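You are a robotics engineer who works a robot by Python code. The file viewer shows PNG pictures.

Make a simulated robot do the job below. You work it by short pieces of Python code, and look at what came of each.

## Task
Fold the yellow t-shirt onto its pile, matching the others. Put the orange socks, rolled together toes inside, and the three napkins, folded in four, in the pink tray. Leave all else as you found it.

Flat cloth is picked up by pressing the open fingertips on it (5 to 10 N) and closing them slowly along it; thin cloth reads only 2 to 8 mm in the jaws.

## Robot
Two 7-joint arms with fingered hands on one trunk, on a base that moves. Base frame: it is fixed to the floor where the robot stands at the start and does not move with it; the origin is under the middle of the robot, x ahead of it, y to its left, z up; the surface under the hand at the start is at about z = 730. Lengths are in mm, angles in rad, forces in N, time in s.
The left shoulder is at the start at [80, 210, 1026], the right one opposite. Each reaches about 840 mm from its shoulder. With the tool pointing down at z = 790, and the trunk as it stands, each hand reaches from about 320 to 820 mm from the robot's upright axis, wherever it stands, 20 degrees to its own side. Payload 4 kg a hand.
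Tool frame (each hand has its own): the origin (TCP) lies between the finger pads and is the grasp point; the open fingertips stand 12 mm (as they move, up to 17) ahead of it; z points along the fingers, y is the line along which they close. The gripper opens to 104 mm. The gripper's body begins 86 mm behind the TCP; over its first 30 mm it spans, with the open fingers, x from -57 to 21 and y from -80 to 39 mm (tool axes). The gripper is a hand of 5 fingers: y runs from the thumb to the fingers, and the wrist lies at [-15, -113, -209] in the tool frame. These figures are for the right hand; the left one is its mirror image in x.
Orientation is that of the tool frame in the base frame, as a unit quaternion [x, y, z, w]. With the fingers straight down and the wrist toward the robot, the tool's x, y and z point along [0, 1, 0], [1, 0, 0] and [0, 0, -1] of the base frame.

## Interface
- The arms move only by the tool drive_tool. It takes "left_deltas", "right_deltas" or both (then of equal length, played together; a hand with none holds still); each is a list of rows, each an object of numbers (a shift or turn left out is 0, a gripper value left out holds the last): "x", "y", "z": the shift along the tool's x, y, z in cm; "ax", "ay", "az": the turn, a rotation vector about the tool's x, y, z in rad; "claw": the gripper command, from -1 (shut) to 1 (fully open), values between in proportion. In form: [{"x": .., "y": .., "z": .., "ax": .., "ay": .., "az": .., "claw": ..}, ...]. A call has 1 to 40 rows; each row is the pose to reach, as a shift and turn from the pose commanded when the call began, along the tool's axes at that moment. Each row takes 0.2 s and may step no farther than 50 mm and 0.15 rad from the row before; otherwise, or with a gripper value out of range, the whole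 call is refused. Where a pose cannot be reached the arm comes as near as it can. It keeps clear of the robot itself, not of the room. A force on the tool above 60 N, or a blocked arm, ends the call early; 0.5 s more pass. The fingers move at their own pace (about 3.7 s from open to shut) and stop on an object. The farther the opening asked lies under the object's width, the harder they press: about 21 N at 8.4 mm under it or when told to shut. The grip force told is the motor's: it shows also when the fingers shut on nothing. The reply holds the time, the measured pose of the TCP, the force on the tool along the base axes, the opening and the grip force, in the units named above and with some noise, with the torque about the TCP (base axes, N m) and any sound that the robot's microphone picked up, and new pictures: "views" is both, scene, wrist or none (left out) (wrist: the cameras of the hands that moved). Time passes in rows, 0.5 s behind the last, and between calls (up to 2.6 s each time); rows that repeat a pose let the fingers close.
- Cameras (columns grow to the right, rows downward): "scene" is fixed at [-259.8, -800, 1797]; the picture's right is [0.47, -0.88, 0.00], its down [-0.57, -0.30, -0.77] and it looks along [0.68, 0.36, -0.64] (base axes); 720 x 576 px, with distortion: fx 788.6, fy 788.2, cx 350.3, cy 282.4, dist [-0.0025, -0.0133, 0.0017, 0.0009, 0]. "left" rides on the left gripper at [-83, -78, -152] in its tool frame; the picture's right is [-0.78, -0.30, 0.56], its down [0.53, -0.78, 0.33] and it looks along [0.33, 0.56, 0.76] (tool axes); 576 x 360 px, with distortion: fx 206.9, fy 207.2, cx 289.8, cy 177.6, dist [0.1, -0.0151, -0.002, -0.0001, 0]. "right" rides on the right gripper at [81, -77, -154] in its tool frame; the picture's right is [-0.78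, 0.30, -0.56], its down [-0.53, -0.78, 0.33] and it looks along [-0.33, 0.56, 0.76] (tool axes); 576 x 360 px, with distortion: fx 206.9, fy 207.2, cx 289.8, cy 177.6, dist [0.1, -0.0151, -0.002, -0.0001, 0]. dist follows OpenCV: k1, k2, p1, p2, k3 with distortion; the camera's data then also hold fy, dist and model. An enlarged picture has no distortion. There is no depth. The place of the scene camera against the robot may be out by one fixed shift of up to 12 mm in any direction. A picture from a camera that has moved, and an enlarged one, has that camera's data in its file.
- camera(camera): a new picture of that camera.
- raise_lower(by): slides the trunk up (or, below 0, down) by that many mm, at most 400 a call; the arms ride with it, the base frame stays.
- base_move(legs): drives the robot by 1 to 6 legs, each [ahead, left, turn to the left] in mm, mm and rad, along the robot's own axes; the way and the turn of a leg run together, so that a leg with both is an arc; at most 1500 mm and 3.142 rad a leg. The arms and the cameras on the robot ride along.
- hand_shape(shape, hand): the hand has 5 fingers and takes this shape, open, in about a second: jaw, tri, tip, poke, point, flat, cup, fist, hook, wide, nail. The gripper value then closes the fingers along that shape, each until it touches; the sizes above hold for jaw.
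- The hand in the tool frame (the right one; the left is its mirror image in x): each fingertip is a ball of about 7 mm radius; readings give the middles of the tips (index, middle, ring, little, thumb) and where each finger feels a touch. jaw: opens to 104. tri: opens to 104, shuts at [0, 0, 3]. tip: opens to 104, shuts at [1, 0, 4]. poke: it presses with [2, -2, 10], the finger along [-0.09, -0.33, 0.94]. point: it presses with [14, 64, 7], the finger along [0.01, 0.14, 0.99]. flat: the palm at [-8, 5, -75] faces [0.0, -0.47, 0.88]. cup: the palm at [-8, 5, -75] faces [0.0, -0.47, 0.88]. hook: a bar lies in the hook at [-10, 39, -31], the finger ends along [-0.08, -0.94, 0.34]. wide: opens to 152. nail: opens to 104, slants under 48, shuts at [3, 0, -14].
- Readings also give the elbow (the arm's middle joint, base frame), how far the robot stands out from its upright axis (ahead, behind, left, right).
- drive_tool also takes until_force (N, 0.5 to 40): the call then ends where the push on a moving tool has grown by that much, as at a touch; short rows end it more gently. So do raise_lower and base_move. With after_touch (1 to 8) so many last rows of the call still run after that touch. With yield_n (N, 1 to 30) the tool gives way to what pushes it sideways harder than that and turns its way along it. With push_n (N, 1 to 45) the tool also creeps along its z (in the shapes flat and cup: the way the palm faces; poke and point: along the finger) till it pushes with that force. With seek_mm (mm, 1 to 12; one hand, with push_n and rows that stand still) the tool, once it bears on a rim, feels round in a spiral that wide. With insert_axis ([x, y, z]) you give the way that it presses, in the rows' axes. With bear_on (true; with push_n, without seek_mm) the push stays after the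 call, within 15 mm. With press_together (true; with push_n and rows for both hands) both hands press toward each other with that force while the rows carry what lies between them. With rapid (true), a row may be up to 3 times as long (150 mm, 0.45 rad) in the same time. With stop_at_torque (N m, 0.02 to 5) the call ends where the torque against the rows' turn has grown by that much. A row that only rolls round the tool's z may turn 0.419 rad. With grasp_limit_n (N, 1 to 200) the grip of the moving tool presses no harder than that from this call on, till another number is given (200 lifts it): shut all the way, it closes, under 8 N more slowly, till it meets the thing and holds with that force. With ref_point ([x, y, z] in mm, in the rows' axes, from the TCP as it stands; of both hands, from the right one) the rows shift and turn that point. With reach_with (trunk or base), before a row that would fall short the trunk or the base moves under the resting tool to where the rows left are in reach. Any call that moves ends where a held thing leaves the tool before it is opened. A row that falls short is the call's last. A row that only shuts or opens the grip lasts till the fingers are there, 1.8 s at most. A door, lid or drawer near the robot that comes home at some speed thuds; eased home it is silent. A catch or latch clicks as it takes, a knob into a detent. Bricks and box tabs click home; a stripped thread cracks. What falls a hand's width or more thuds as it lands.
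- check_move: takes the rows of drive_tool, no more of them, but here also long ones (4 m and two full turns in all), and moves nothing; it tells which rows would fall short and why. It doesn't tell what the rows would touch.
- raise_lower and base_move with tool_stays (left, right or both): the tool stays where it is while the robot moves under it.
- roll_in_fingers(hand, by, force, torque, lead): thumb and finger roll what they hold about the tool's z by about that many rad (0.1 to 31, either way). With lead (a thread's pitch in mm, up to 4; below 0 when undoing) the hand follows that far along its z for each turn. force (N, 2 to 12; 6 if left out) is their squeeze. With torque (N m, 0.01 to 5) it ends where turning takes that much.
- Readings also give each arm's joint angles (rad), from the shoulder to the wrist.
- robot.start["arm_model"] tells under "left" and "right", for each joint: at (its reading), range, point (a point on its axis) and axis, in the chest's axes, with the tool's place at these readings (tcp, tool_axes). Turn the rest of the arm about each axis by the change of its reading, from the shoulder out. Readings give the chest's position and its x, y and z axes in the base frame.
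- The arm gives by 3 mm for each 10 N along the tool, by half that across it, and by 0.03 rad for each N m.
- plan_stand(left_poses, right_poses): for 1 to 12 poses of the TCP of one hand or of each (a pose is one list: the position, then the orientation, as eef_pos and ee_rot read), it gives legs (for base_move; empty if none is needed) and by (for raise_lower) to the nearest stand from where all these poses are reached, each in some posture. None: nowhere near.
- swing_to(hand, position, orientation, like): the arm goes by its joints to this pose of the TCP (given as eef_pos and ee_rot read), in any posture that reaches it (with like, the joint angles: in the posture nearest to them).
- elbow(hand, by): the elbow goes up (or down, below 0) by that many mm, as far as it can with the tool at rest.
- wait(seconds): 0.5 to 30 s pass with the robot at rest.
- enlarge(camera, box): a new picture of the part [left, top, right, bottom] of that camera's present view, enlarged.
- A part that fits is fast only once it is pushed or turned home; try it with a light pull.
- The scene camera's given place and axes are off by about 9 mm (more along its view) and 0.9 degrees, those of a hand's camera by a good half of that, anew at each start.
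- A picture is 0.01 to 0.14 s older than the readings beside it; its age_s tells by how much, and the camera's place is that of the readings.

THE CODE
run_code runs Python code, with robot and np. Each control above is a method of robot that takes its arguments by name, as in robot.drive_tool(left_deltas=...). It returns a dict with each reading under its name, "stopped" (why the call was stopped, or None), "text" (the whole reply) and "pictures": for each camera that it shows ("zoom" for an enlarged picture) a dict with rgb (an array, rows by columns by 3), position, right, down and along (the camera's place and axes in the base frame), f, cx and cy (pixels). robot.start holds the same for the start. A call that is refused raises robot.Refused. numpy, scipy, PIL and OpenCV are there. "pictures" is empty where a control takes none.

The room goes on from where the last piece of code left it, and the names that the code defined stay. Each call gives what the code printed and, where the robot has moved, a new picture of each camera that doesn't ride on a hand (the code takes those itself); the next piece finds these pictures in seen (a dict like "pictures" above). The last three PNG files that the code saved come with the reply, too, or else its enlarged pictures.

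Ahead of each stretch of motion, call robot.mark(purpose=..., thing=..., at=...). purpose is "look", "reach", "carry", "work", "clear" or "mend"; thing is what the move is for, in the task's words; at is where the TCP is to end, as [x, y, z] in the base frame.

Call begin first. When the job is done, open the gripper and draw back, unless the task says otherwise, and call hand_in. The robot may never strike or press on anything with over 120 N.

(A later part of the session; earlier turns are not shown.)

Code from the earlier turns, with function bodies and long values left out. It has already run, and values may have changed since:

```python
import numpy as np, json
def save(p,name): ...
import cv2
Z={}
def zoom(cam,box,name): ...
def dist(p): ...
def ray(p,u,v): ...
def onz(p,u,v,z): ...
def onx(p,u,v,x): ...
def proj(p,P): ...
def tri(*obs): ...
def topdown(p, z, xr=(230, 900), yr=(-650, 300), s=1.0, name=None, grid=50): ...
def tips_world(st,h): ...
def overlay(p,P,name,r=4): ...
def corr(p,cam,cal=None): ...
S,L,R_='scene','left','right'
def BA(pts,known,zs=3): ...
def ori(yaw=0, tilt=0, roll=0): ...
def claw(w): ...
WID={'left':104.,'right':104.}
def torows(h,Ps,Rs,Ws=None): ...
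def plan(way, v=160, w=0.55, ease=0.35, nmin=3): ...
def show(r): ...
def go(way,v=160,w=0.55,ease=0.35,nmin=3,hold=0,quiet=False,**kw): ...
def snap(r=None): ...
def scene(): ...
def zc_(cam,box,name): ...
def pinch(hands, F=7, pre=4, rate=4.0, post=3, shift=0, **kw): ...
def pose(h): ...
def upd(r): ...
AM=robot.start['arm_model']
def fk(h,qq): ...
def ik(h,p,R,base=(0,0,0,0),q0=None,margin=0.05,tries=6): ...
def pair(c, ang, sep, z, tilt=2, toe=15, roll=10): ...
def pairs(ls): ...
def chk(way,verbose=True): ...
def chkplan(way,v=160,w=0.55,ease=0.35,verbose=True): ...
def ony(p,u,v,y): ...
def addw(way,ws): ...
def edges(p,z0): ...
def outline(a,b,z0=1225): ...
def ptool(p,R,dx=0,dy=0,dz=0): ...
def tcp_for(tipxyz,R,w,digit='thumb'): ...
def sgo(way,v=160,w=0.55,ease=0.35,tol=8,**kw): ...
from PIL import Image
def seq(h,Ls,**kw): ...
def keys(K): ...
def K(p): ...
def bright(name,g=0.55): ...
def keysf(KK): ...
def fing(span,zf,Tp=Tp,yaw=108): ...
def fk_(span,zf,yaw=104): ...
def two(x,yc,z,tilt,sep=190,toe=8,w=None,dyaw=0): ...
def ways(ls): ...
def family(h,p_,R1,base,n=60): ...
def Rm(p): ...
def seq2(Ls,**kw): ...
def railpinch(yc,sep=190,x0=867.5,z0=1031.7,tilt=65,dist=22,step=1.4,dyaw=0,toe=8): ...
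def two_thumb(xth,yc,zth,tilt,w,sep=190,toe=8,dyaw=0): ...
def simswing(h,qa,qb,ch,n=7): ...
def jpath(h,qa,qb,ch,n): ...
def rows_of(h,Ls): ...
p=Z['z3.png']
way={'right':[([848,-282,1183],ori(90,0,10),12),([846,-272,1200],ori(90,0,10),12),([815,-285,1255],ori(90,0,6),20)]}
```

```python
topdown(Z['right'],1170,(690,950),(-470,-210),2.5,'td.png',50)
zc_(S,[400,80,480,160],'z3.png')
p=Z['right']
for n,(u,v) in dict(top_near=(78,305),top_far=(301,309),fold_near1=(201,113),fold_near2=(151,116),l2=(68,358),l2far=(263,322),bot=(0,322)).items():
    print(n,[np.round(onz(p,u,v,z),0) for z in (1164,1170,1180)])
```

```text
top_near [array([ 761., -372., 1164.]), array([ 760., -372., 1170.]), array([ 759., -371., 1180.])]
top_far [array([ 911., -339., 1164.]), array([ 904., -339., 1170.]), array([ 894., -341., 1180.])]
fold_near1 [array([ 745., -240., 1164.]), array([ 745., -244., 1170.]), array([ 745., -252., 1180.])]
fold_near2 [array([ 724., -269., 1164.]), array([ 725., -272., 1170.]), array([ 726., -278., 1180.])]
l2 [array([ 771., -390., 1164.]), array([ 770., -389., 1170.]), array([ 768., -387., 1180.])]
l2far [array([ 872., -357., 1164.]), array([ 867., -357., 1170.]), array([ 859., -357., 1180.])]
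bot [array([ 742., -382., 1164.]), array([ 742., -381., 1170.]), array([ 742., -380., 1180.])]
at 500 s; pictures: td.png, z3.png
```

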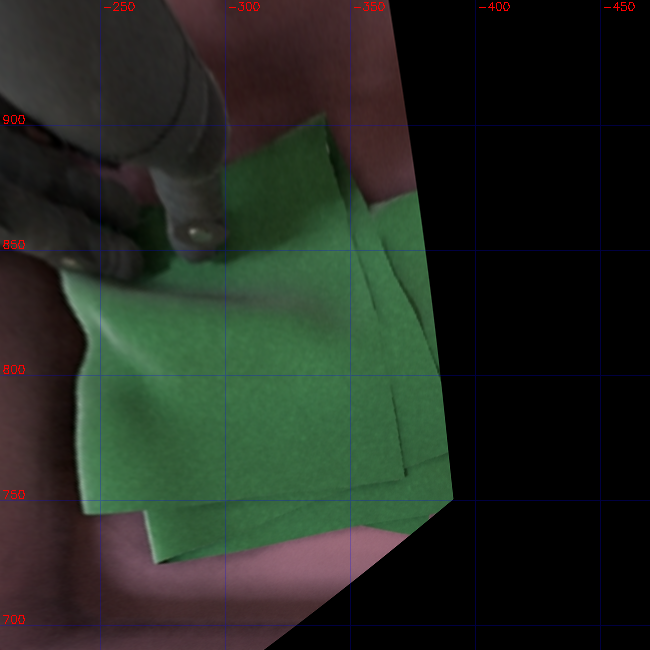

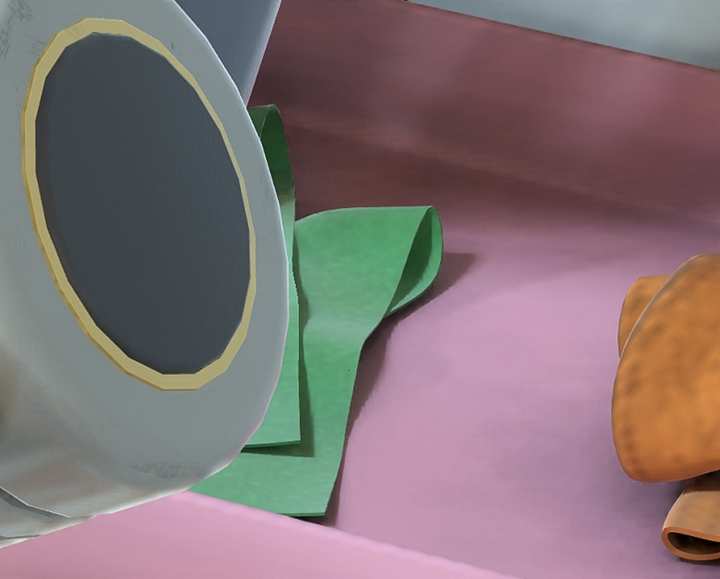

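```python
p=Z['z3.png']
for n,(u,v) in dict(bl_top=(432,207),bl_mid=(441,245),bl_bot=(430,290),bl_join=(385,318),b_mid=(360,350),b_near=(325,517),t2_near=(300,441),top_loop=(272,105)).items():
    print(n,[np.round(onz(p,u,v,z),0) for z in (1163,1170,1180,1190)])
r=robot.camera(camera='right'); print(r['text'][:1500])
```

```text
bl_top [array([ 903., -375., 1163.]), array([ 890., -380., 1170.]), array([ 872., -387., 1180.]), array([ 853., -393., 1190.])]
bl_mid [array([ 886., -384., 1163.]), array([ 874., -389., 1170.]), array([ 856., -395., 1180.]), array([ 838., -402., 1190.])]
bl_bot [array([ 865., -390., 1163.]), array([ 853., -395., 1170.]), array([ 835., -401., 1180.]), array([ 818., -407., 1190.])]
bl_join [array([ 849., -386., 1163.]), array([ 836., -391., 1170.]), array([ 819., -397., 1180.]), array([ 801., -403., 1190.])]
b_mid [array([ 832., -387., 1163.]), array([ 820., -391., 1170.]), array([ 803., -398., 1180.]), array([ 786., -404., 1190.])]
b_near [array([ 762., -408., 1163.]), array([ 750., -412., 1170.]), array([ 734., -419., 1180.]), array([ 718., -425., 1190.])]
t2_near [array([ 789., -391., 1163.]), array([ 777., -395., 1170.]), array([ 761., -402., 1180.]), array([ 744., -408., 1190.])]
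top_loop [array([ 933., -322., 1163.]), array([ 920., -327., 1170.]), array([ 901., -334., 1180.]), array([ 883., -342., 1190.])]
taken
at 500 s; pictures: none, as the robot has not moved
```

```python
robot.mark(purpose="mend",thing="green napkin",at=[845,-328,1184])
Ls=[((848-3*t,-279-49*t,1183.5),ori(90,0,10),None) for t in (0.08,0.22,0.4,0.58,0.76,0.9,0.98,1.0)]
r=seq('right',Ls)
snap(); topdown(Z['right'],1170,(690,950),(-470,-210),2.5,'td.png',50); zc_(S,[400,80,480,160],'z3.png')
```

```text
t=502.1 stopped=None
 left p=[610.8, -19.4, 1160.4] F=[0.6, -2.3, -0.9] w=49.5 f=0.2 elbow=[263.0, 9.0, 1129.0]
 right p=[845.0, -328.2, 1183.8] F=[-0.3, -0.4, -0.4] w=14.1 f=0.0 elbow=[525.0, -445.0, 1338.0]
at 502 s; pictures: scene, r.png, td.png, z3.png
```

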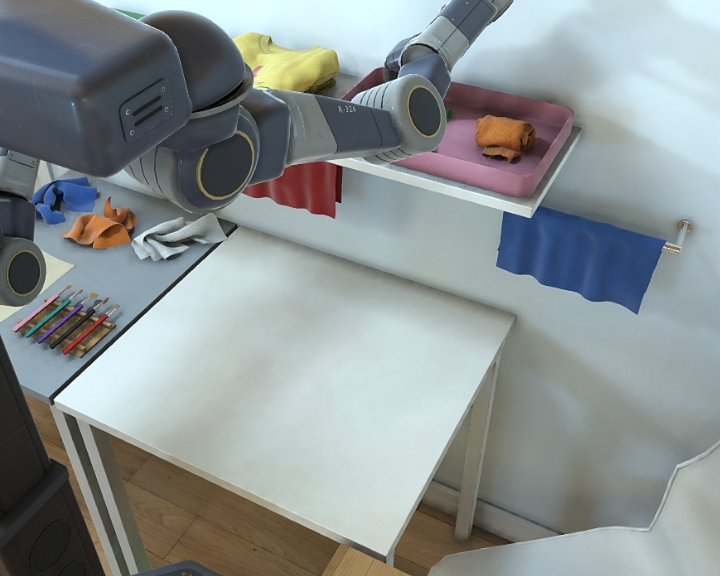

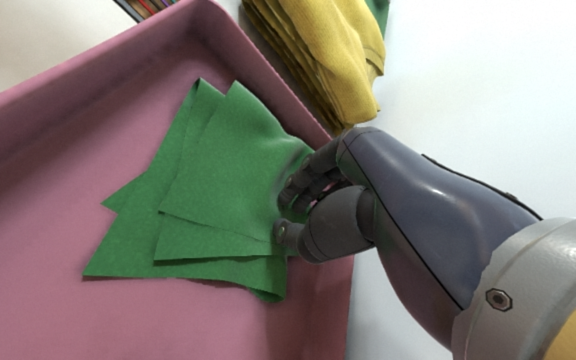

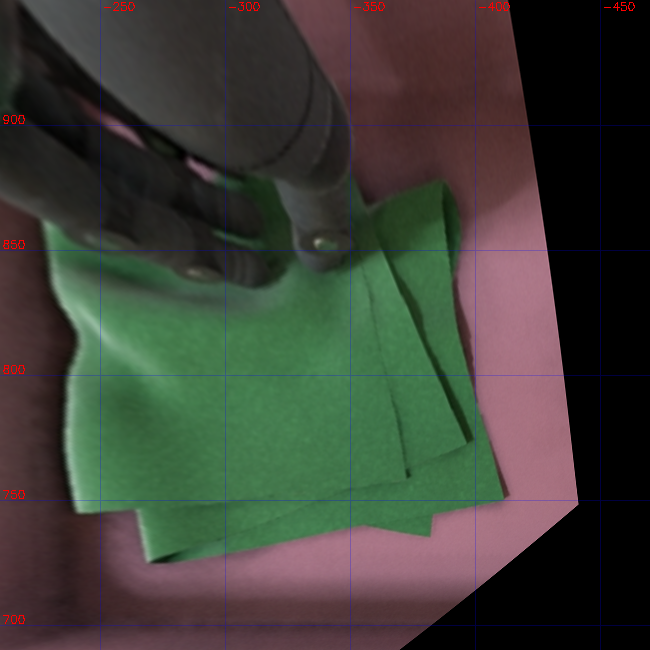

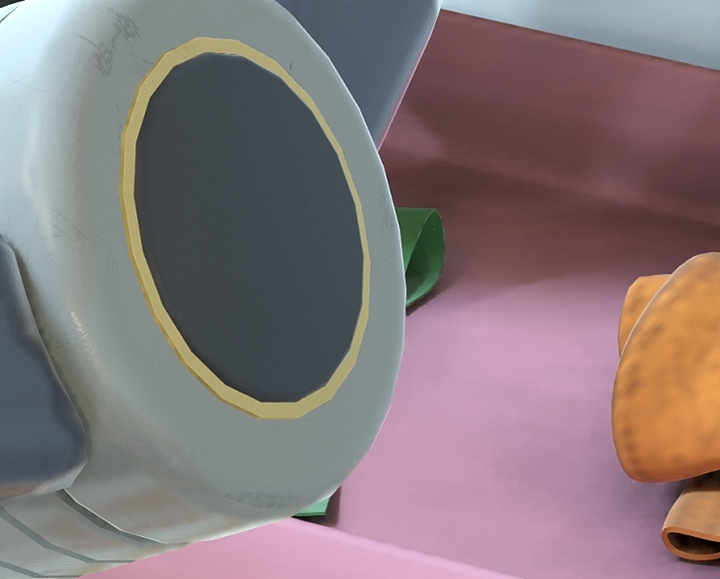

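```python
robot.mark(purpose="mend",thing="green napkin",at=[868,-335,1228])
r=sgo({'right':[([848,-328,1208],ori(90,0,12),22),([866,-330,1230],ori(90,0,18),40)]},v=90)
snap(); zc_(R_,[150,150,400,360],'z2.png'); bright('z2.png',1.4); topdown(Z['right'],1175,(690,950),(-470,-210),2.5,'td.png',50); zc_(L,[270,0,400,70],'z1.png')
```

```text
t=503.8 stopped=None
 left p=[610.9, -19.4, 1160.3] F=[0.8, -2.3, -0.9] w=49.5 f=0.1 elbow=[263.0, 9.0, 1129.0]
 right p=[865.6, -330.2, 1229.9] F=[-1.1, -0.2, -0.8] w=40.5 f=0.0 elbow=[524.0, -454.0, 1347.0]
at 504 s; pictures: scene, z2.png, td.png, z1.png
```

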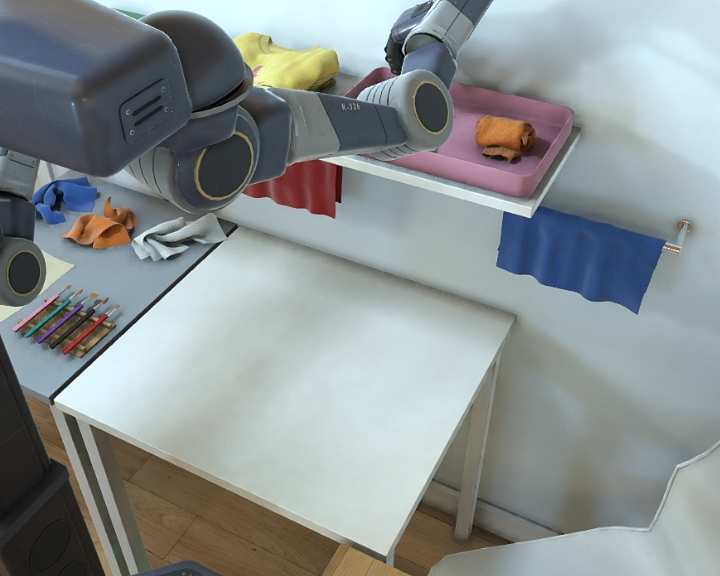

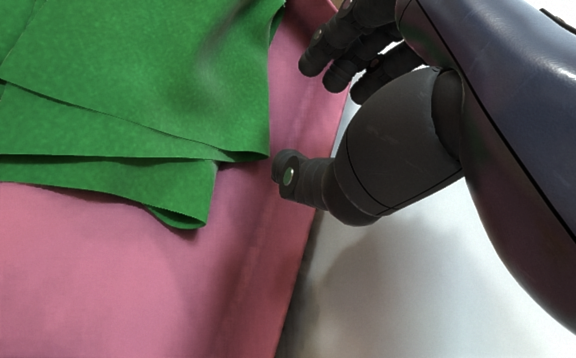

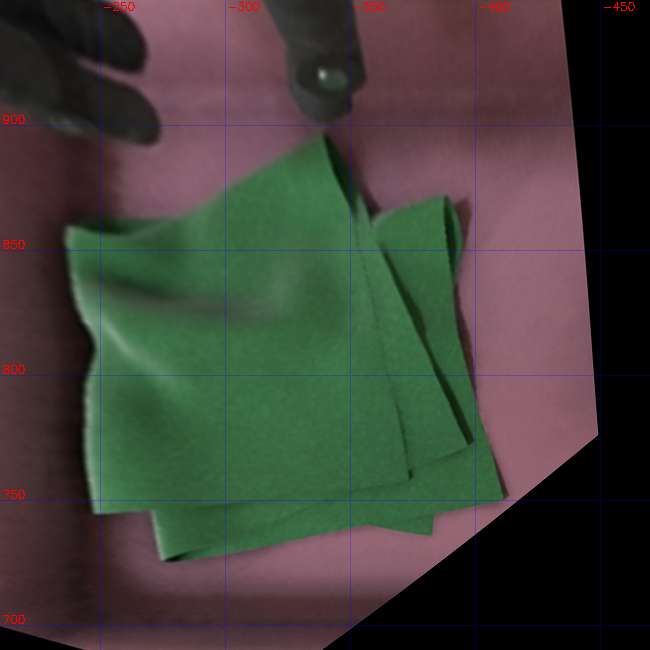

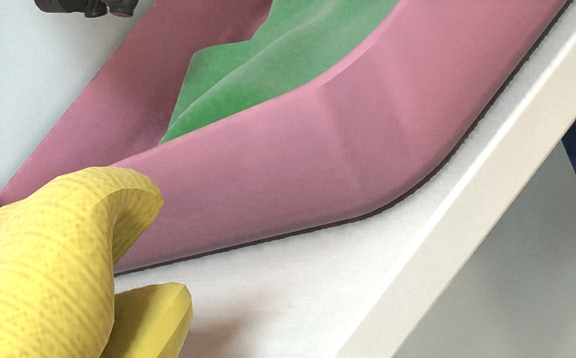

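```python
p=Z['z2.png']
print('rim',[np.round(onz(p,u,v,1201),0) for (u,v) in [(305,255),(275,355),(348,100)]])
print('floor edge',[np.round(onz(p,u,v,1163),0) for (u,v) in [(245,260),(215,350),(300,110)]])
for n,(u,v) in dict(topc=(269,157),botc=(206,225),botedge=(218,162),topedge=(268,50)).items(): print(n,[np.round(onz(p,u,v,z),0) for z in (1172,1180,1186)])
Rr=ori(90,4,14)
for nm,t in dict(index=[6,20,4],middle=[-11,20,4],ring=[-28,21,0],little=[-42,22,-14],thumb=[0,-20,3]).items(): print(nm,np.round(np.array([877,-338,1173])+Rr.apply(t),1))
chk({'right':[([877,-338,1195],Rr,25),([877,-338,1170],Rr,25),([874,-345,1196],Rr,0),([860,-377,1196],Rr,0)]})
```

```text
rim [array([ 925., -384., 1201.]), array([ 922., -429., 1201.]), array([ 926., -283., 1201.])]
floor edge [array([ 919., -395., 1163.]), array([ 920., -438., 1163.]), array([ 921., -291., 1163.])]
topc [array([ 900., -338., 1172.]), array([ 893., -341., 1180.]), array([ 888., -344., 1186.])]
botc [array([ 875., -388., 1172.]), array([ 869., -389., 1180.]), array([ 865., -389., 1186.])]
botedge [array([ 866., -357., 1172.]), array([ 860., -360., 1180.]), array([ 856., -361., 1186.])]
topedge [array([ 866., -278., 1172.]), array([ 860., -284., 1180.]), array([ 856., -288., 1186.])]
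index [ 872.1 -317.7 1169.1]
middle [ 888.6 -318.  1173.2]
ring [ 904.2 -317.5 1181.2]
little [ 914.4 -317.7 1198.2]
thumb [ 877.7 -357.7 1168.7]
OK
at 504 s; pictures: scene
```

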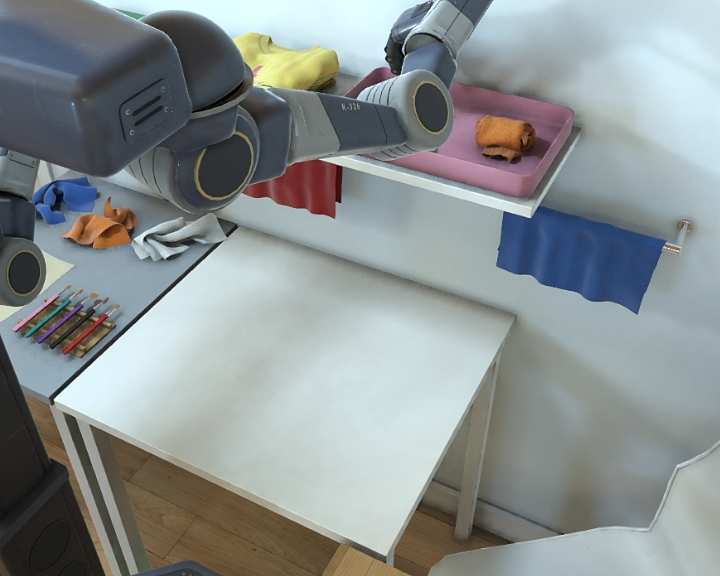

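```python
Rr=ori(90,4.5,21)
robot.mark(purpose="mend",thing="green napkin",at=[874,-340,1174])
r=sgo({'right':[([874,-339,1200],Rr,28),([874.5,-340,1176],Rr,27)]},v=70)
snap(); zc_(R_,[180,150,380,330],'z2.png'); bright('z2.png',1.4)
```

```text
t=505.5 stopped=None
 left p=[609.8, -19.1, 1160.5] F=[1.2, -1.8, -0.4] w=49.5 f=0.0 elbow=[263.0, 9.0, 1129.0]
 right p=[874.4, -339.0, 1179.3] F=[-1.9, -0.2, 4.1] w=25.1 f=0.1 elbow=[514.0, -457.0, 1319.0]
at 506 s; pictures: scene, l.png, r.png, z2.png
```

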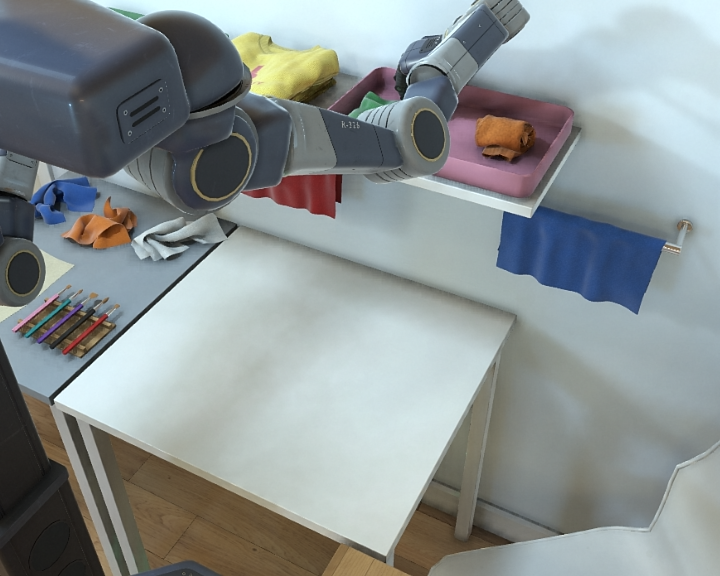

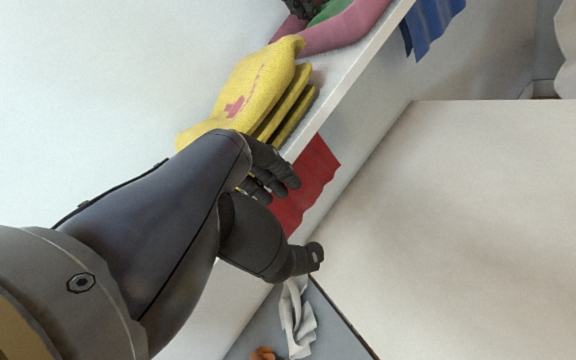

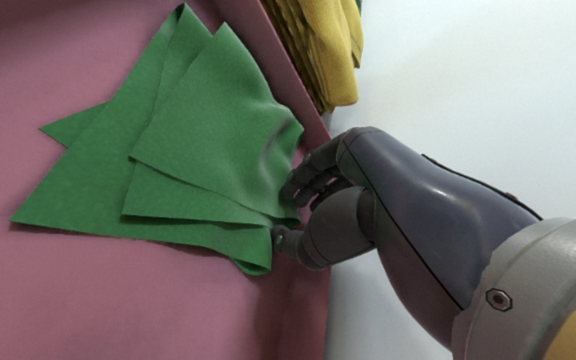

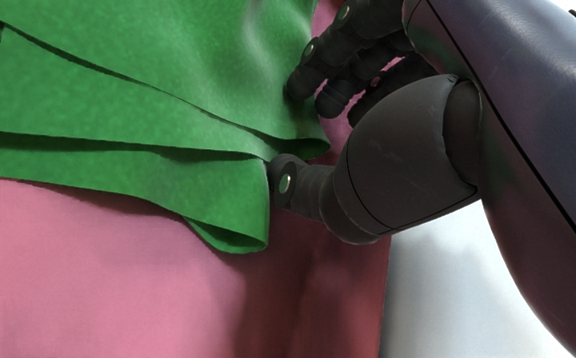

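```python
WID['right']=25.
r=pinch(['right'],F=3,pre=0,rate=4.5,post=2)
snap(); zc_(R_,[180,150,380,330],'z2.png'); bright('z2.png',1.4); print([l for l in r['text'].split('\n') if 'touch' in l or 'fingertips' in l])
```

```text
t=508.4 stopped=None
 left p=[610.6, -19.3, 1160.3] F=[-0.2, -0.5, -1.2] w=49.5 f=0.0 elbow=[264.0, 9.0, 1129.0]
 right p=[874.0, -339.8, 1178.6] F=[-0.5, 0.2, 2.3] w=5.9 f=21.3 elbow=[513.0, -458.0, 1319.0]
['left_fingertips: [[-5.7, 31.7, 4.4], [11.7, 31.2, 4.1], [28.0, 32.0, 0.6], [42.2, 35.8, -12.1], [0.3, -33.3, 3.9]]', 'right_fingertips: [[4.7, 11.0, 3.3], [-10.5, 7.2, 2.1], [-28.2, 4.9, -0.3], [-43.4, 6.6, -11.9], [0.7, 0.2, -1.0]]']
at 508 s; pictures: scene, l.png, r.png, z2.png
```

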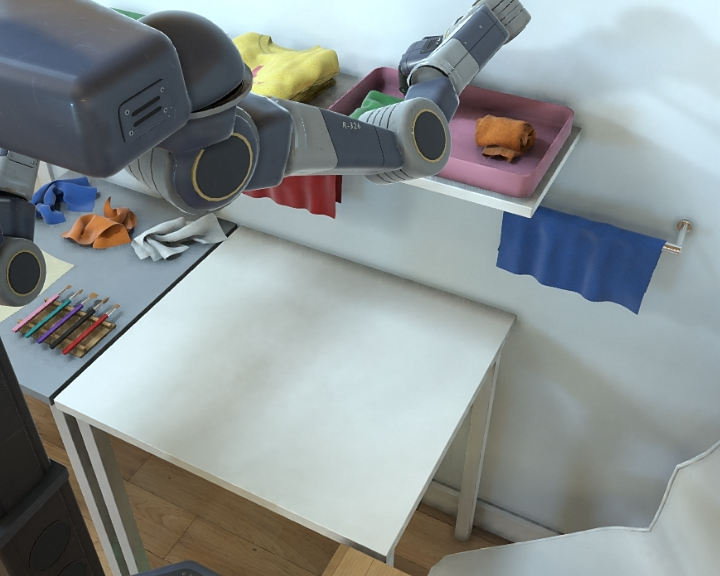

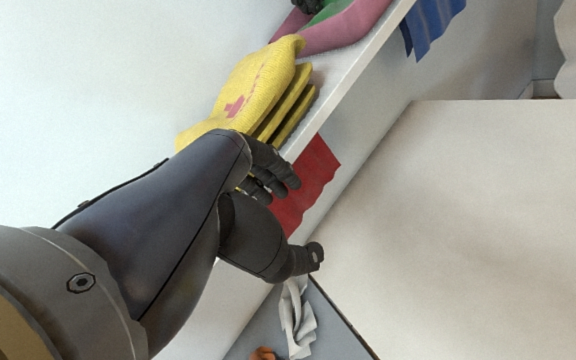

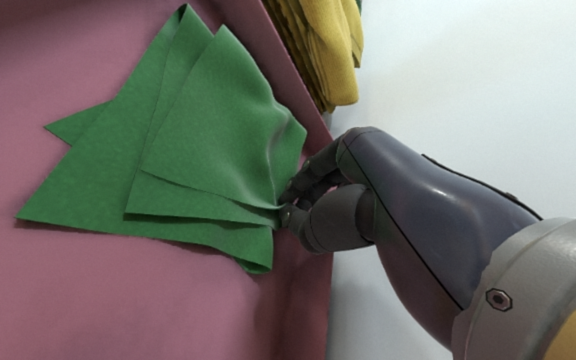

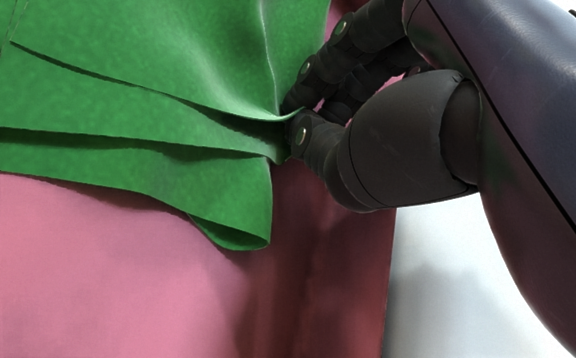

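```python
robot.mark(purpose="mend",thing="green napkin",at=[860,-374,1196])
Rr=ori(90,4.5,21)
r=sgo({'right':[([873,-343,1196],Rr),([866,-360,1202],ori(88,3,19)),([860,-374,1197],ori(86,2,18))]},v=50)
snap(); zc_(R_,[180,150,380,330],'z2.png'); bright('z2.png',1.4); topdown(Z['right'],1172,(690,950),(-470,-210),2.5,'td.png',50)
```

```text
t=510.7 stopped=None
 left p=[610.7, -19.5, 1160.4] F=[0.2, -0.6, -0.5] w=49.5 f=0.1 elbow=[263.0, 9.0, 1129.0]
 right p=[860.7, -374.1, 1195.4] F=[-1.0, 0.5, -0.5] w=1.8 f=9.3 elbow=[507.0, -477.0, 1323.0]
at 511 s; pictures: scene, r.png, z2.png, td.png
```

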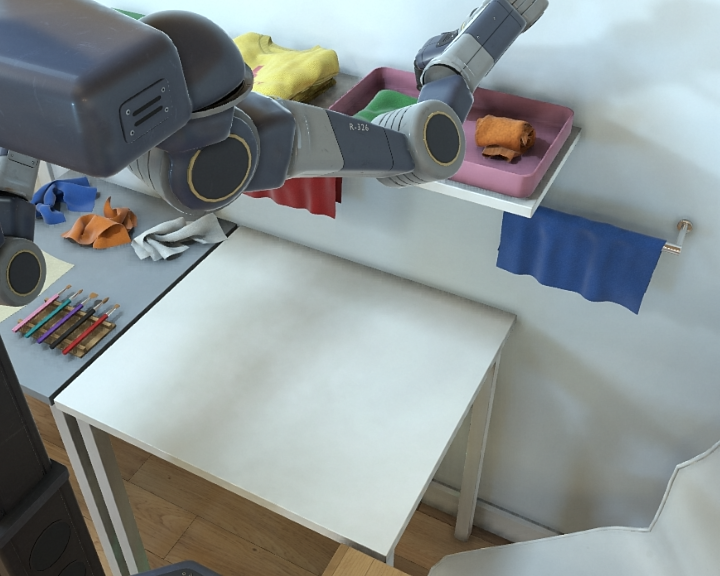

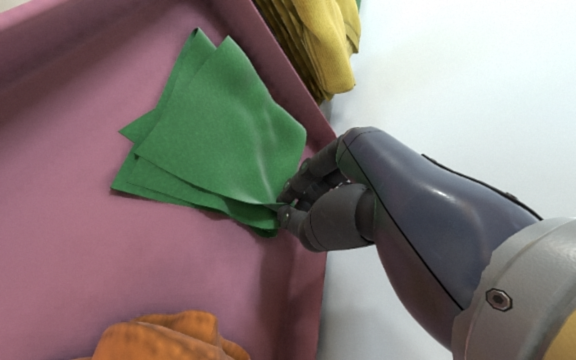

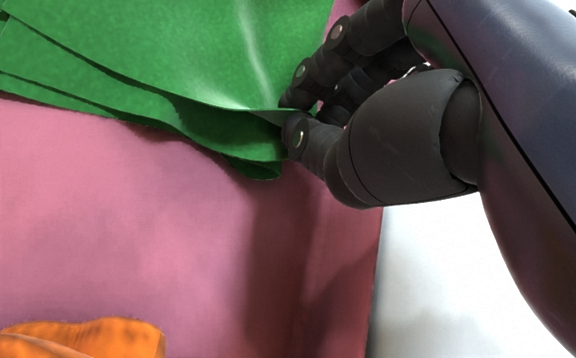

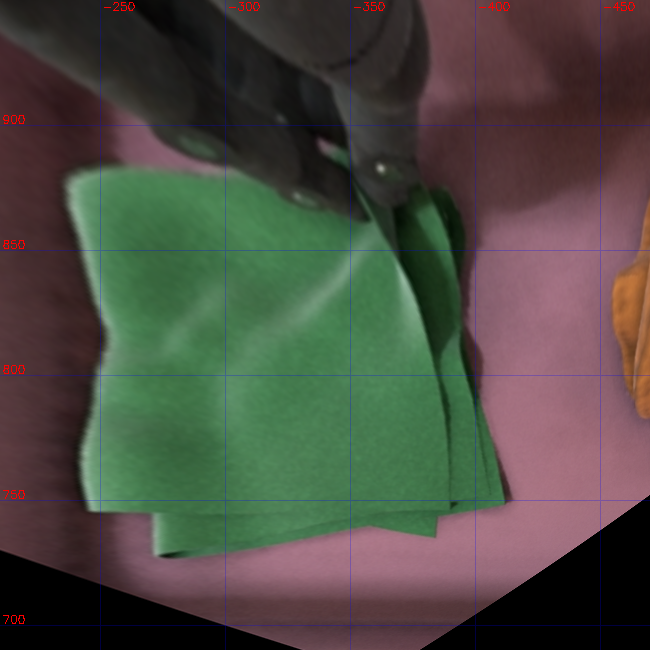

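```python
robot.mark(purpose="clear",thing="green napkin",at=[790,-370,1275])
Ls=[((860.5,-378,1195),ori(86,2,18),10),((860.5,-383,1195),ori(86,2,18),20),((860,-386,1198),ori(86,2,18),28),((858,-387,1208),ori(86,2,17),33),((852,-386,1226),ori(85,3,15),38),((838,-383,1248),ori(84,4,12),42),((815,-377,1266),ori(82,6,9),46),((790,-370,1275),ori(80,8,6),50)]
r=seq('right',Ls)
snap(); zc_(R_,[130,150,400,360],'z2.png'); bright('z2.png',1.3); topdown(Z['right'],1172,(690,950),(-470,-210),2.5,'td.png',50); zc_(L,[270,0,400,70],'z1.png'); print(r['right_joints'] if 'right_joints' in r else [k for k in r])
```

```text
t=512.9 stopped=None
 left p=[611.0, -19.6, 1160.2] F=[-0.6, -0.7, 0.1] w=49.5 f=0.1 elbow=[264.0, 9.0, 1129.0]
 right p=[789.4, -369.7, 1275.3] F=[-0.7, -0.4, -0.6] w=48.4 f=0.2 elbow=[494.0, -501.0, 1319.0]
['stopped', 'text', 'clock', 'left_eef_pos', 'left_ee_rot', 'left_ft_force', 'left_ft_torque', 'left_gripper_width', 'left_finger_force', 'left_shape', 'left_fingertips', 'left_joint angles', 'left_elbow', 'right_eef_pos', 'right_ee_rot', 'right_ft_force', 'right_ft_torque', 'right_gripper_width', 'right_finger_force', 'right_shape', 'right_fingertips', 'right_joint angles', 'right_elbow', "right joints allow a turn about the tool's z of", 'trunk travel left (down, up)', 'robot x, y, heading', 'stands out', 'chest position', 'chest axes', 'pictures']
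at 513 s; pictures: scene, z2.png, td.png, z1.png
```

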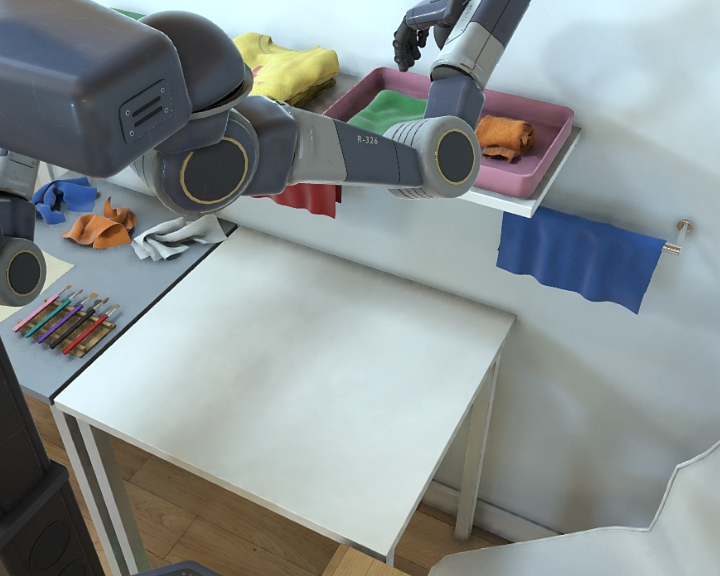

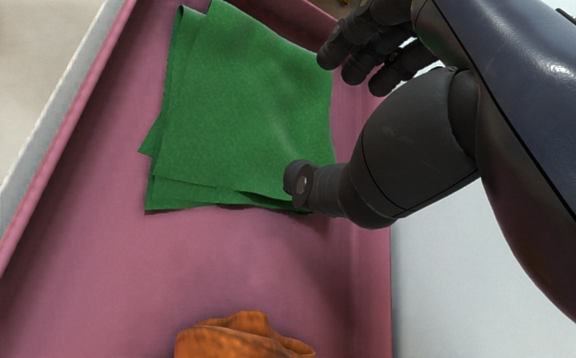

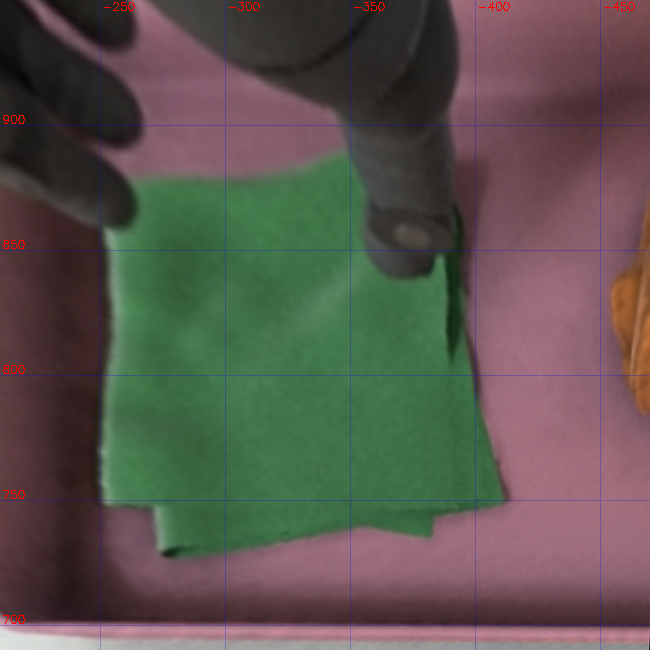

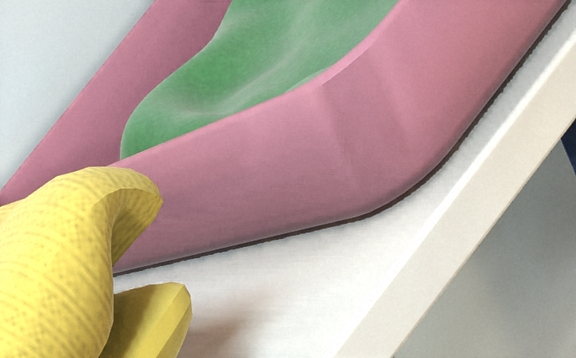

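```python
print(r['right_joint angles'], r['left_joint angles'], r['chest position'], r['robot x, y, heading'], r['trunk travel left (down, up)'])
yc=-47
wr=[([715,-310,1278],ori(55,18),50),([635,-215,1262],ori(22,36),50)]
wl=[([612,5,1185],ori(-22,25),50),([615,40,1235],ori(-12,38),50)]
nxt=[two(705,yc,1018+260,55,w=50),two(790,yc,1033+260,65,w=50),two(867.5,yc,1031.7+260,65,w=40)]
w_=ways(nxt)
way={'right':wr+w_['right'],'left':wl+w_['left']}
print(chkplan(way))
zc_(L,[230,110,370,260],'z1.png'); bright('z1.png',1.2)
```

```text
[0.482, 1.269, -0.497, 0.869, -1.833, 1.74, 1.916] [-0.927, 0.192, 1.08, 2.178, 0.387, -1.539, -0.593] [172.7, -152.8, 1424.8] [169.0, -152.9, 0.002] [-800.0, 40.0]
right hand would fall short: row 11, 12, 13, 14, 15, 16, 17, 18, 19, 20, 21 (row 11: joint 5, 7 at its end (1 is at the shoulder); short by 9.0 mm and 0.052 rad; another posture of the arm reaches the last pose; with reach_with the robot looks for a place from which the rows are in reach)
False
at 513 s; pictures: scene, z1.png
```

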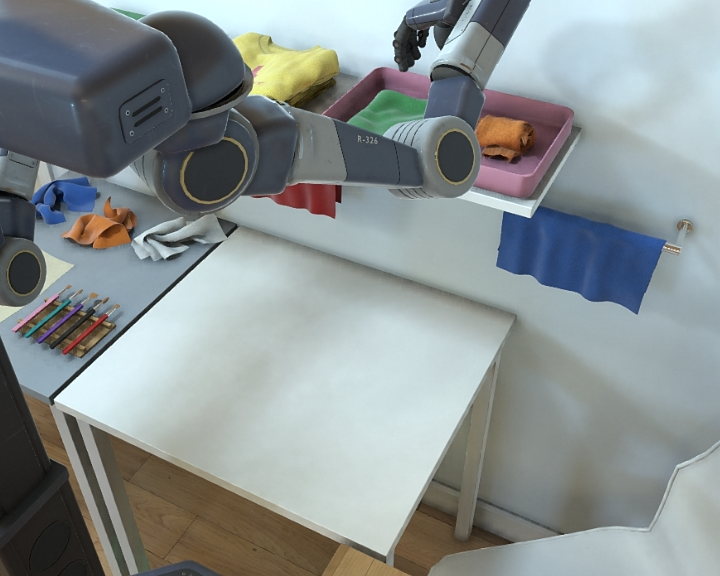

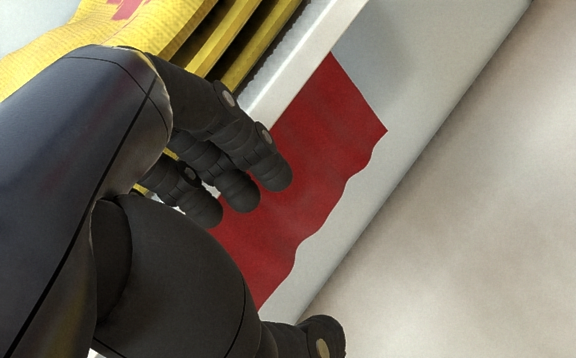

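```python
print(AM['right']['range'])
cands={
'a':[([730,-320,1290],ori(68,32),50),([665,-230,1290],ori(42,54),50),([660,-160,1285],ori(18,62),50)],
'b':[([720,-330,1290],ori(70,35),50),([650,-270,1285],ori(50,60),50),([650,-180,1280],ori(25,66),50)],
'c':[([720,-330,1280],ori(70,25),50),([645,-260,1260],ori(52,45),50),([650,-170,1250],ori(25,60),50)],
'd':[([710,-330,1280],ori(72,22),50),([640,-270,1230],ori(55,35),50),([640,-180,1200],ori(30,50),50)],
}
for k,wr in cands.items():
    print(k, chkplan({'right':wr+w_['right']}))
q=np.array(r['right_joint angles'])
for P,Rr in [([660,-160,1285],ori(18,62)),([705,-142,1278],ori(8,55)),([790,-142,1293],ori(8,65)),([867,-142,1292],ori(8,65))]:
    print(ik('right',P,Rr,(169,-153,0,400),q0=q,tries=1), ik('right',P,Rr,(169,-153,0,400),q0=[0.44,1.0,-1.29,1.55,0.97,-1.24,0.02],tries=1))
```

```text
[[-1.8675, 1.8675], [-1.15192, 2.16421], [-2.56563, 2.56563], [0.03491, 2.56563], [-2.86234, 2.86234], [-2.00713, 2.00713], [-3.00197, 3.00197]]
a True
b True
c True
d True
(np.float64(0.0), array([ 1.12, -0.56, -1.31,  2.1 , -2.52,  0.39,  2.04]), array([ 160., -223., 1172.])) (np.float64(0.0), array([ 0.93, -0.27, -1.31,  2.1 , -0.04, -0.3 , -0.22]), array([ 182., -306., 1136.]))
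(np.float64(0.0), array([-1.72,  1.11,  1.75,  1.94, -2.57,  0.39,  1.51]), array([ 187.,  -98., 1293.])) (np.float64(0.0), array([ 0.43,  0.61, -1.41,  1.94, -0.75, -1.12,  1.16]), array([ 394., -450., 1178.]))
(np.float64(0.0), array([-0.2 ,  0.39, -0.39,  1.63, -1.08, -0.51,  1.09]), array([ 343., -350., 1140.])) (np.float64(0.0), array([ 0.37,  0.78, -1.36,  1.63, -0.92, -0.93,  1.49]), array([ 433., -455., 1208.]))
(np.float64(0.0), array([-0.17,  0.6 , -0.39,  1.33, -1.15, -0.42,  1.27]), array([ 400., -344., 1167.])) (np.float64(0.0), array([ 0.22,  0.85, -1.15,  1.33, -0.96, -0.74,  1.59]), array([ 458., -427., 1221.]))
at 513 s; pictures: scene
```

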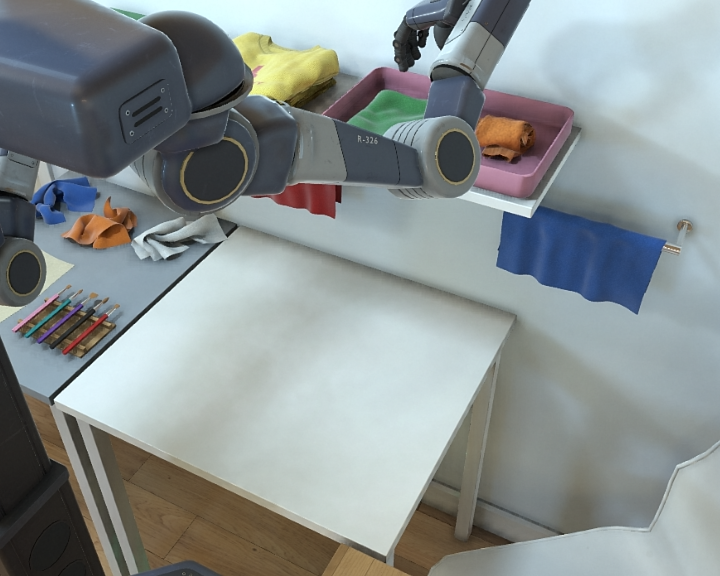

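```python
wr=[([715,-330,1280],ori(70,25),50),([640,-262,1258],ori(52,45),50),([620,-180,1245],ori(26,58),50)]
wl=[([611,5,1180],ori(-22,25),50),([612,25,1205],ori(-16,36),50),([615,42,1230],ori(-12,45),50)]
print(chkplan({'right':wr+w_['right'],'left':wl+w_['left']}))
robot.mark(purpose="reach",thing="red napkin",at=[867,-142,1032])
r=sgo({'right':wr,'left':wl},v=170,w=0.7)
print(r['right_joint angles'], r['left_joint angles'], r['stands out'])
```

```text
True
t=516.6 stopped=None
 left p=[613.7, 42.1, 1230.3] F=[-1.2, -0.5, -0.4] w=49.5 f=0.0 elbow=[126.0, 145.0, 1164.0]
 right p=[619.7, -180.4, 1244.1] F=[2.8, -1.4, 0.6] w=49.1 f=0.1 elbow=[131.0, -318.0, 1152.0]
[0.45, -0.377, -0.641, 2.182, -2.271, 0.412, 2.105] [-0.712, -0.475, 0.785, 2.342, 0.51, -0.543, -0.141] [490.0, 270.0, 360.0, 300.0]
at 517 s; pictures: scene
```

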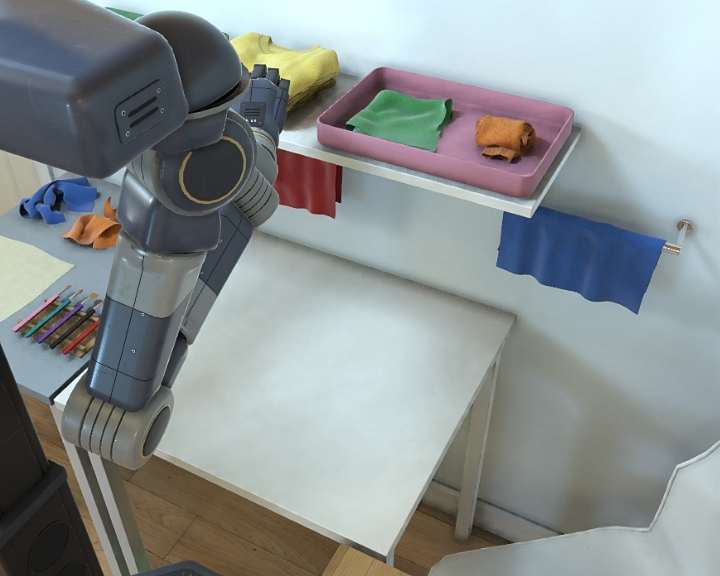

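```python
zc_(S,[320,60,480,188],'z3.png')
r=upd(robot.raise_lower(by=-260)); show(r)
snap()
```

```text
t=520.4 stopped=None
 left p=[613.6, 42.3, 970.7] F=[0.5, -1.0, 2.2] w=49.5 f=0.3 elbow=[127.0, 148.0, 906.0]
 right p=[619.7, -180.7, 984.9] F=[1.3, -0.1, 0.0] w=49.1 f=0.1 elbow=[131.0, -320.0, 892.0]
at 520 s; pictures: scene, z3.png, l.png, r.png
```

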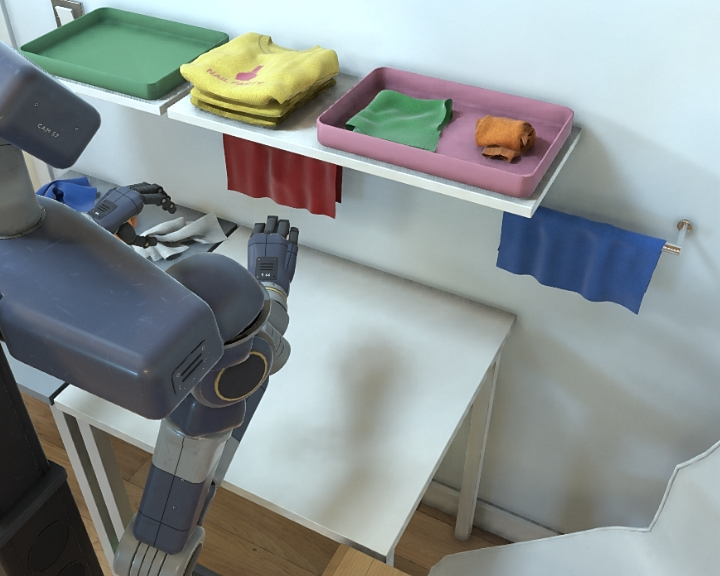

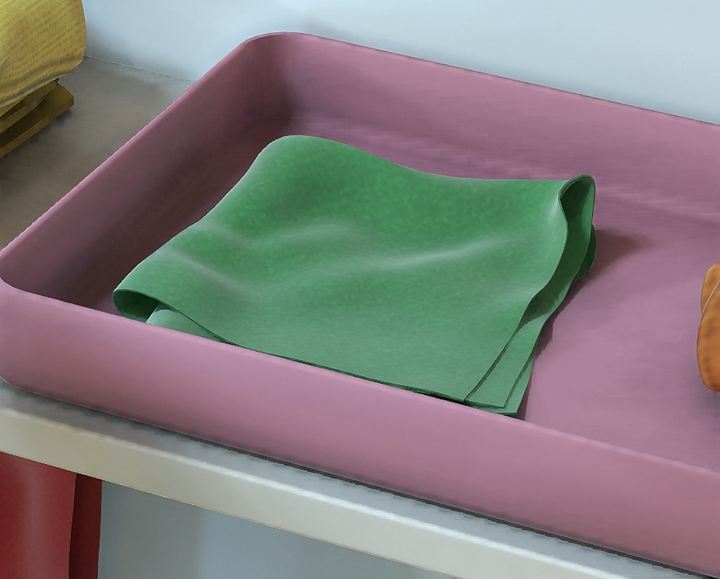

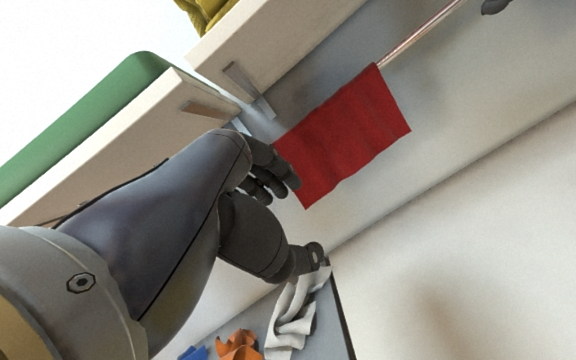

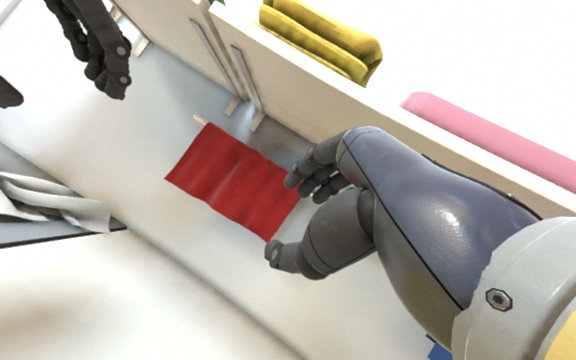

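```python
zc_(R_,[150,20,330,250],'z2.png'); zc_(L,[200,30,430,220],'z1.png')
pl,pr=Z['left'],Z['right']
print('top left',onx(pr,208,123,863),'top right',onx(pl,374,62,863))
print('bot left',tri((pr,165,179),(pl,306,209)),'bot right',tri((pr,267,241),(pl,411,130)))
print('rail end',onx(pr,195,118,868))
print('bracket tip',tri((pr,233,46),(pl,228,66)),'bracket low',tri((pr,252,131),(pl,273,118)))
```

```text
top left [ 863.     74.29 1036.24] top right [ 863.   -183.46 1041.45]
bot left (array([858.6,  75.9, 890.3]), [0.4, 0.4]) bot right (array([ 851.4, -171. ,  902.3]), [0.9, 0.9])
rail end [ 868.    107.22 1030.58]
bracket tip (array([ 715.9,   19.5, 1137.4]), [0.3, 0.3]) bracket low (array([ 957. ,   21.1, 1089.7]), [0.2, 0.2])
at 520 s; pictures: z2.png, z1.png
```

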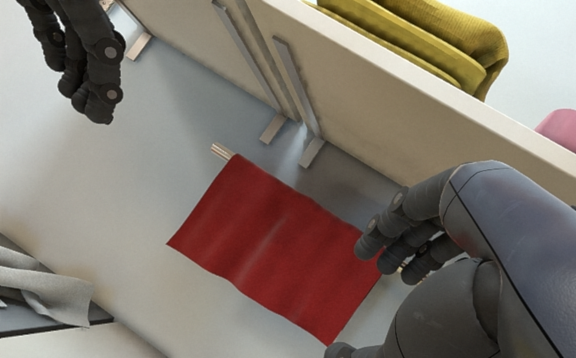

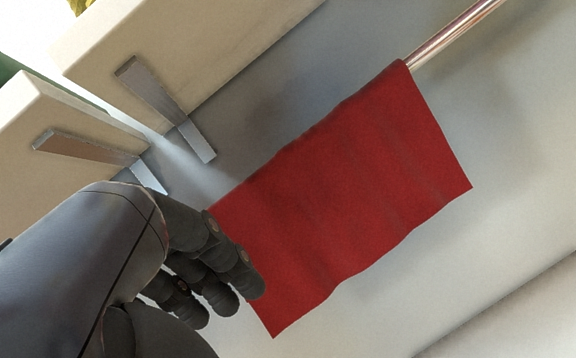

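```python
yc=-50
robot.mark(purpose="reach",thing="red napkin",at=[867,yc-95,1032])
r=sgo(ways([two(705,yc,1015,57,w=50),two(790,yc,1033,65,w=50),two(838,yc,1032,65,w=46)]),v=150)
print(r['right_joint angles'], r['left_joint angles'])
snap()
for h in ('left','right'):
    im=np.array(Z[h]['rgb']).copy()
    for y in range(-200,120,10):
        u,v=proj(Z[h],[868,y,1031.3])[0]; cv2.circle(im,(int(round(u)),int(round(v))),1,(0,255,0),-1)
    Image.fromarray(cv2.resize(im,None,fx=1.6,fy=1.6)).save(h[0]+'.png')
```

```text
right hand would fall short: row 3, 4, 9, 10 (row 3: the arm would meet the robot's body; short by 19.0 mm and 0.052 rad; another posture of the arm reaches the last pose; with reach_with the robot looks for a place from which the rows are in reach)
Traceback (most recent call last):
  File "code236", line 3, in <module>
    r=sgo(ways([two(705,yc,1015,57,w=50),two(790,yc,1033,65,w=50),two(838,yc,1032,65,w=46)]),v=150)
  File "code90", line 3, in sgo
    if not chkplan(way,v,w,ease): raise RuntimeError('not in reach')
                                  ^^^^^^^^^^^^^^^^^^^^^^^^^^^^^^^^^^
RuntimeError: not in reach
at 520 s; pictures: scene
```

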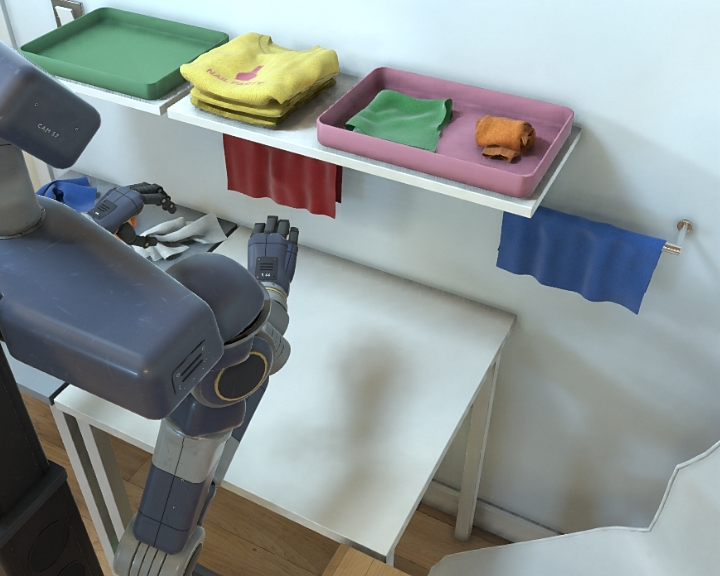

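```python
base=ways([two(705,yc,1015,57,w=50),two(790,yc,1033,65,w=50),two(838,yc,1032,65,w=46)])
full=ways([two(867.5,yc,1031.7,65,w=40),two(800,yc,1040,65)])
for k,wr in {'a':[([705,-168,1012],ori(24,60),50),([790,-150,1032],ori(14,65),50),([838,-145,1032],ori(8,65),46)],
 'b':[([705,-175,1012],ori(26,62),50),([790,-155,1032],ori(18,65),50),([838,-145,1032],ori(8,65),46)],
 'c':[([705,-175,1005],ori(20,55),50),([790,-155,1030],ori(12,62),50),([838,-145,1032],ori(8,65),46)]}.items():
    print(k,chkplan({'right':wr+full['right'],'left':base['left']+full['left']}))
```

```text
a True
b True
right hand would fall short: row 9, 10, 11 (row 9: joint 1 at its end (1 is at the shoulder); short by 21.0 mm and 0.035 rad; another posture of the arm reaches the last pose; with reach_with the robot looks for a place from which the rows are in reach)
c False
at 520 s; pictures: scene
```

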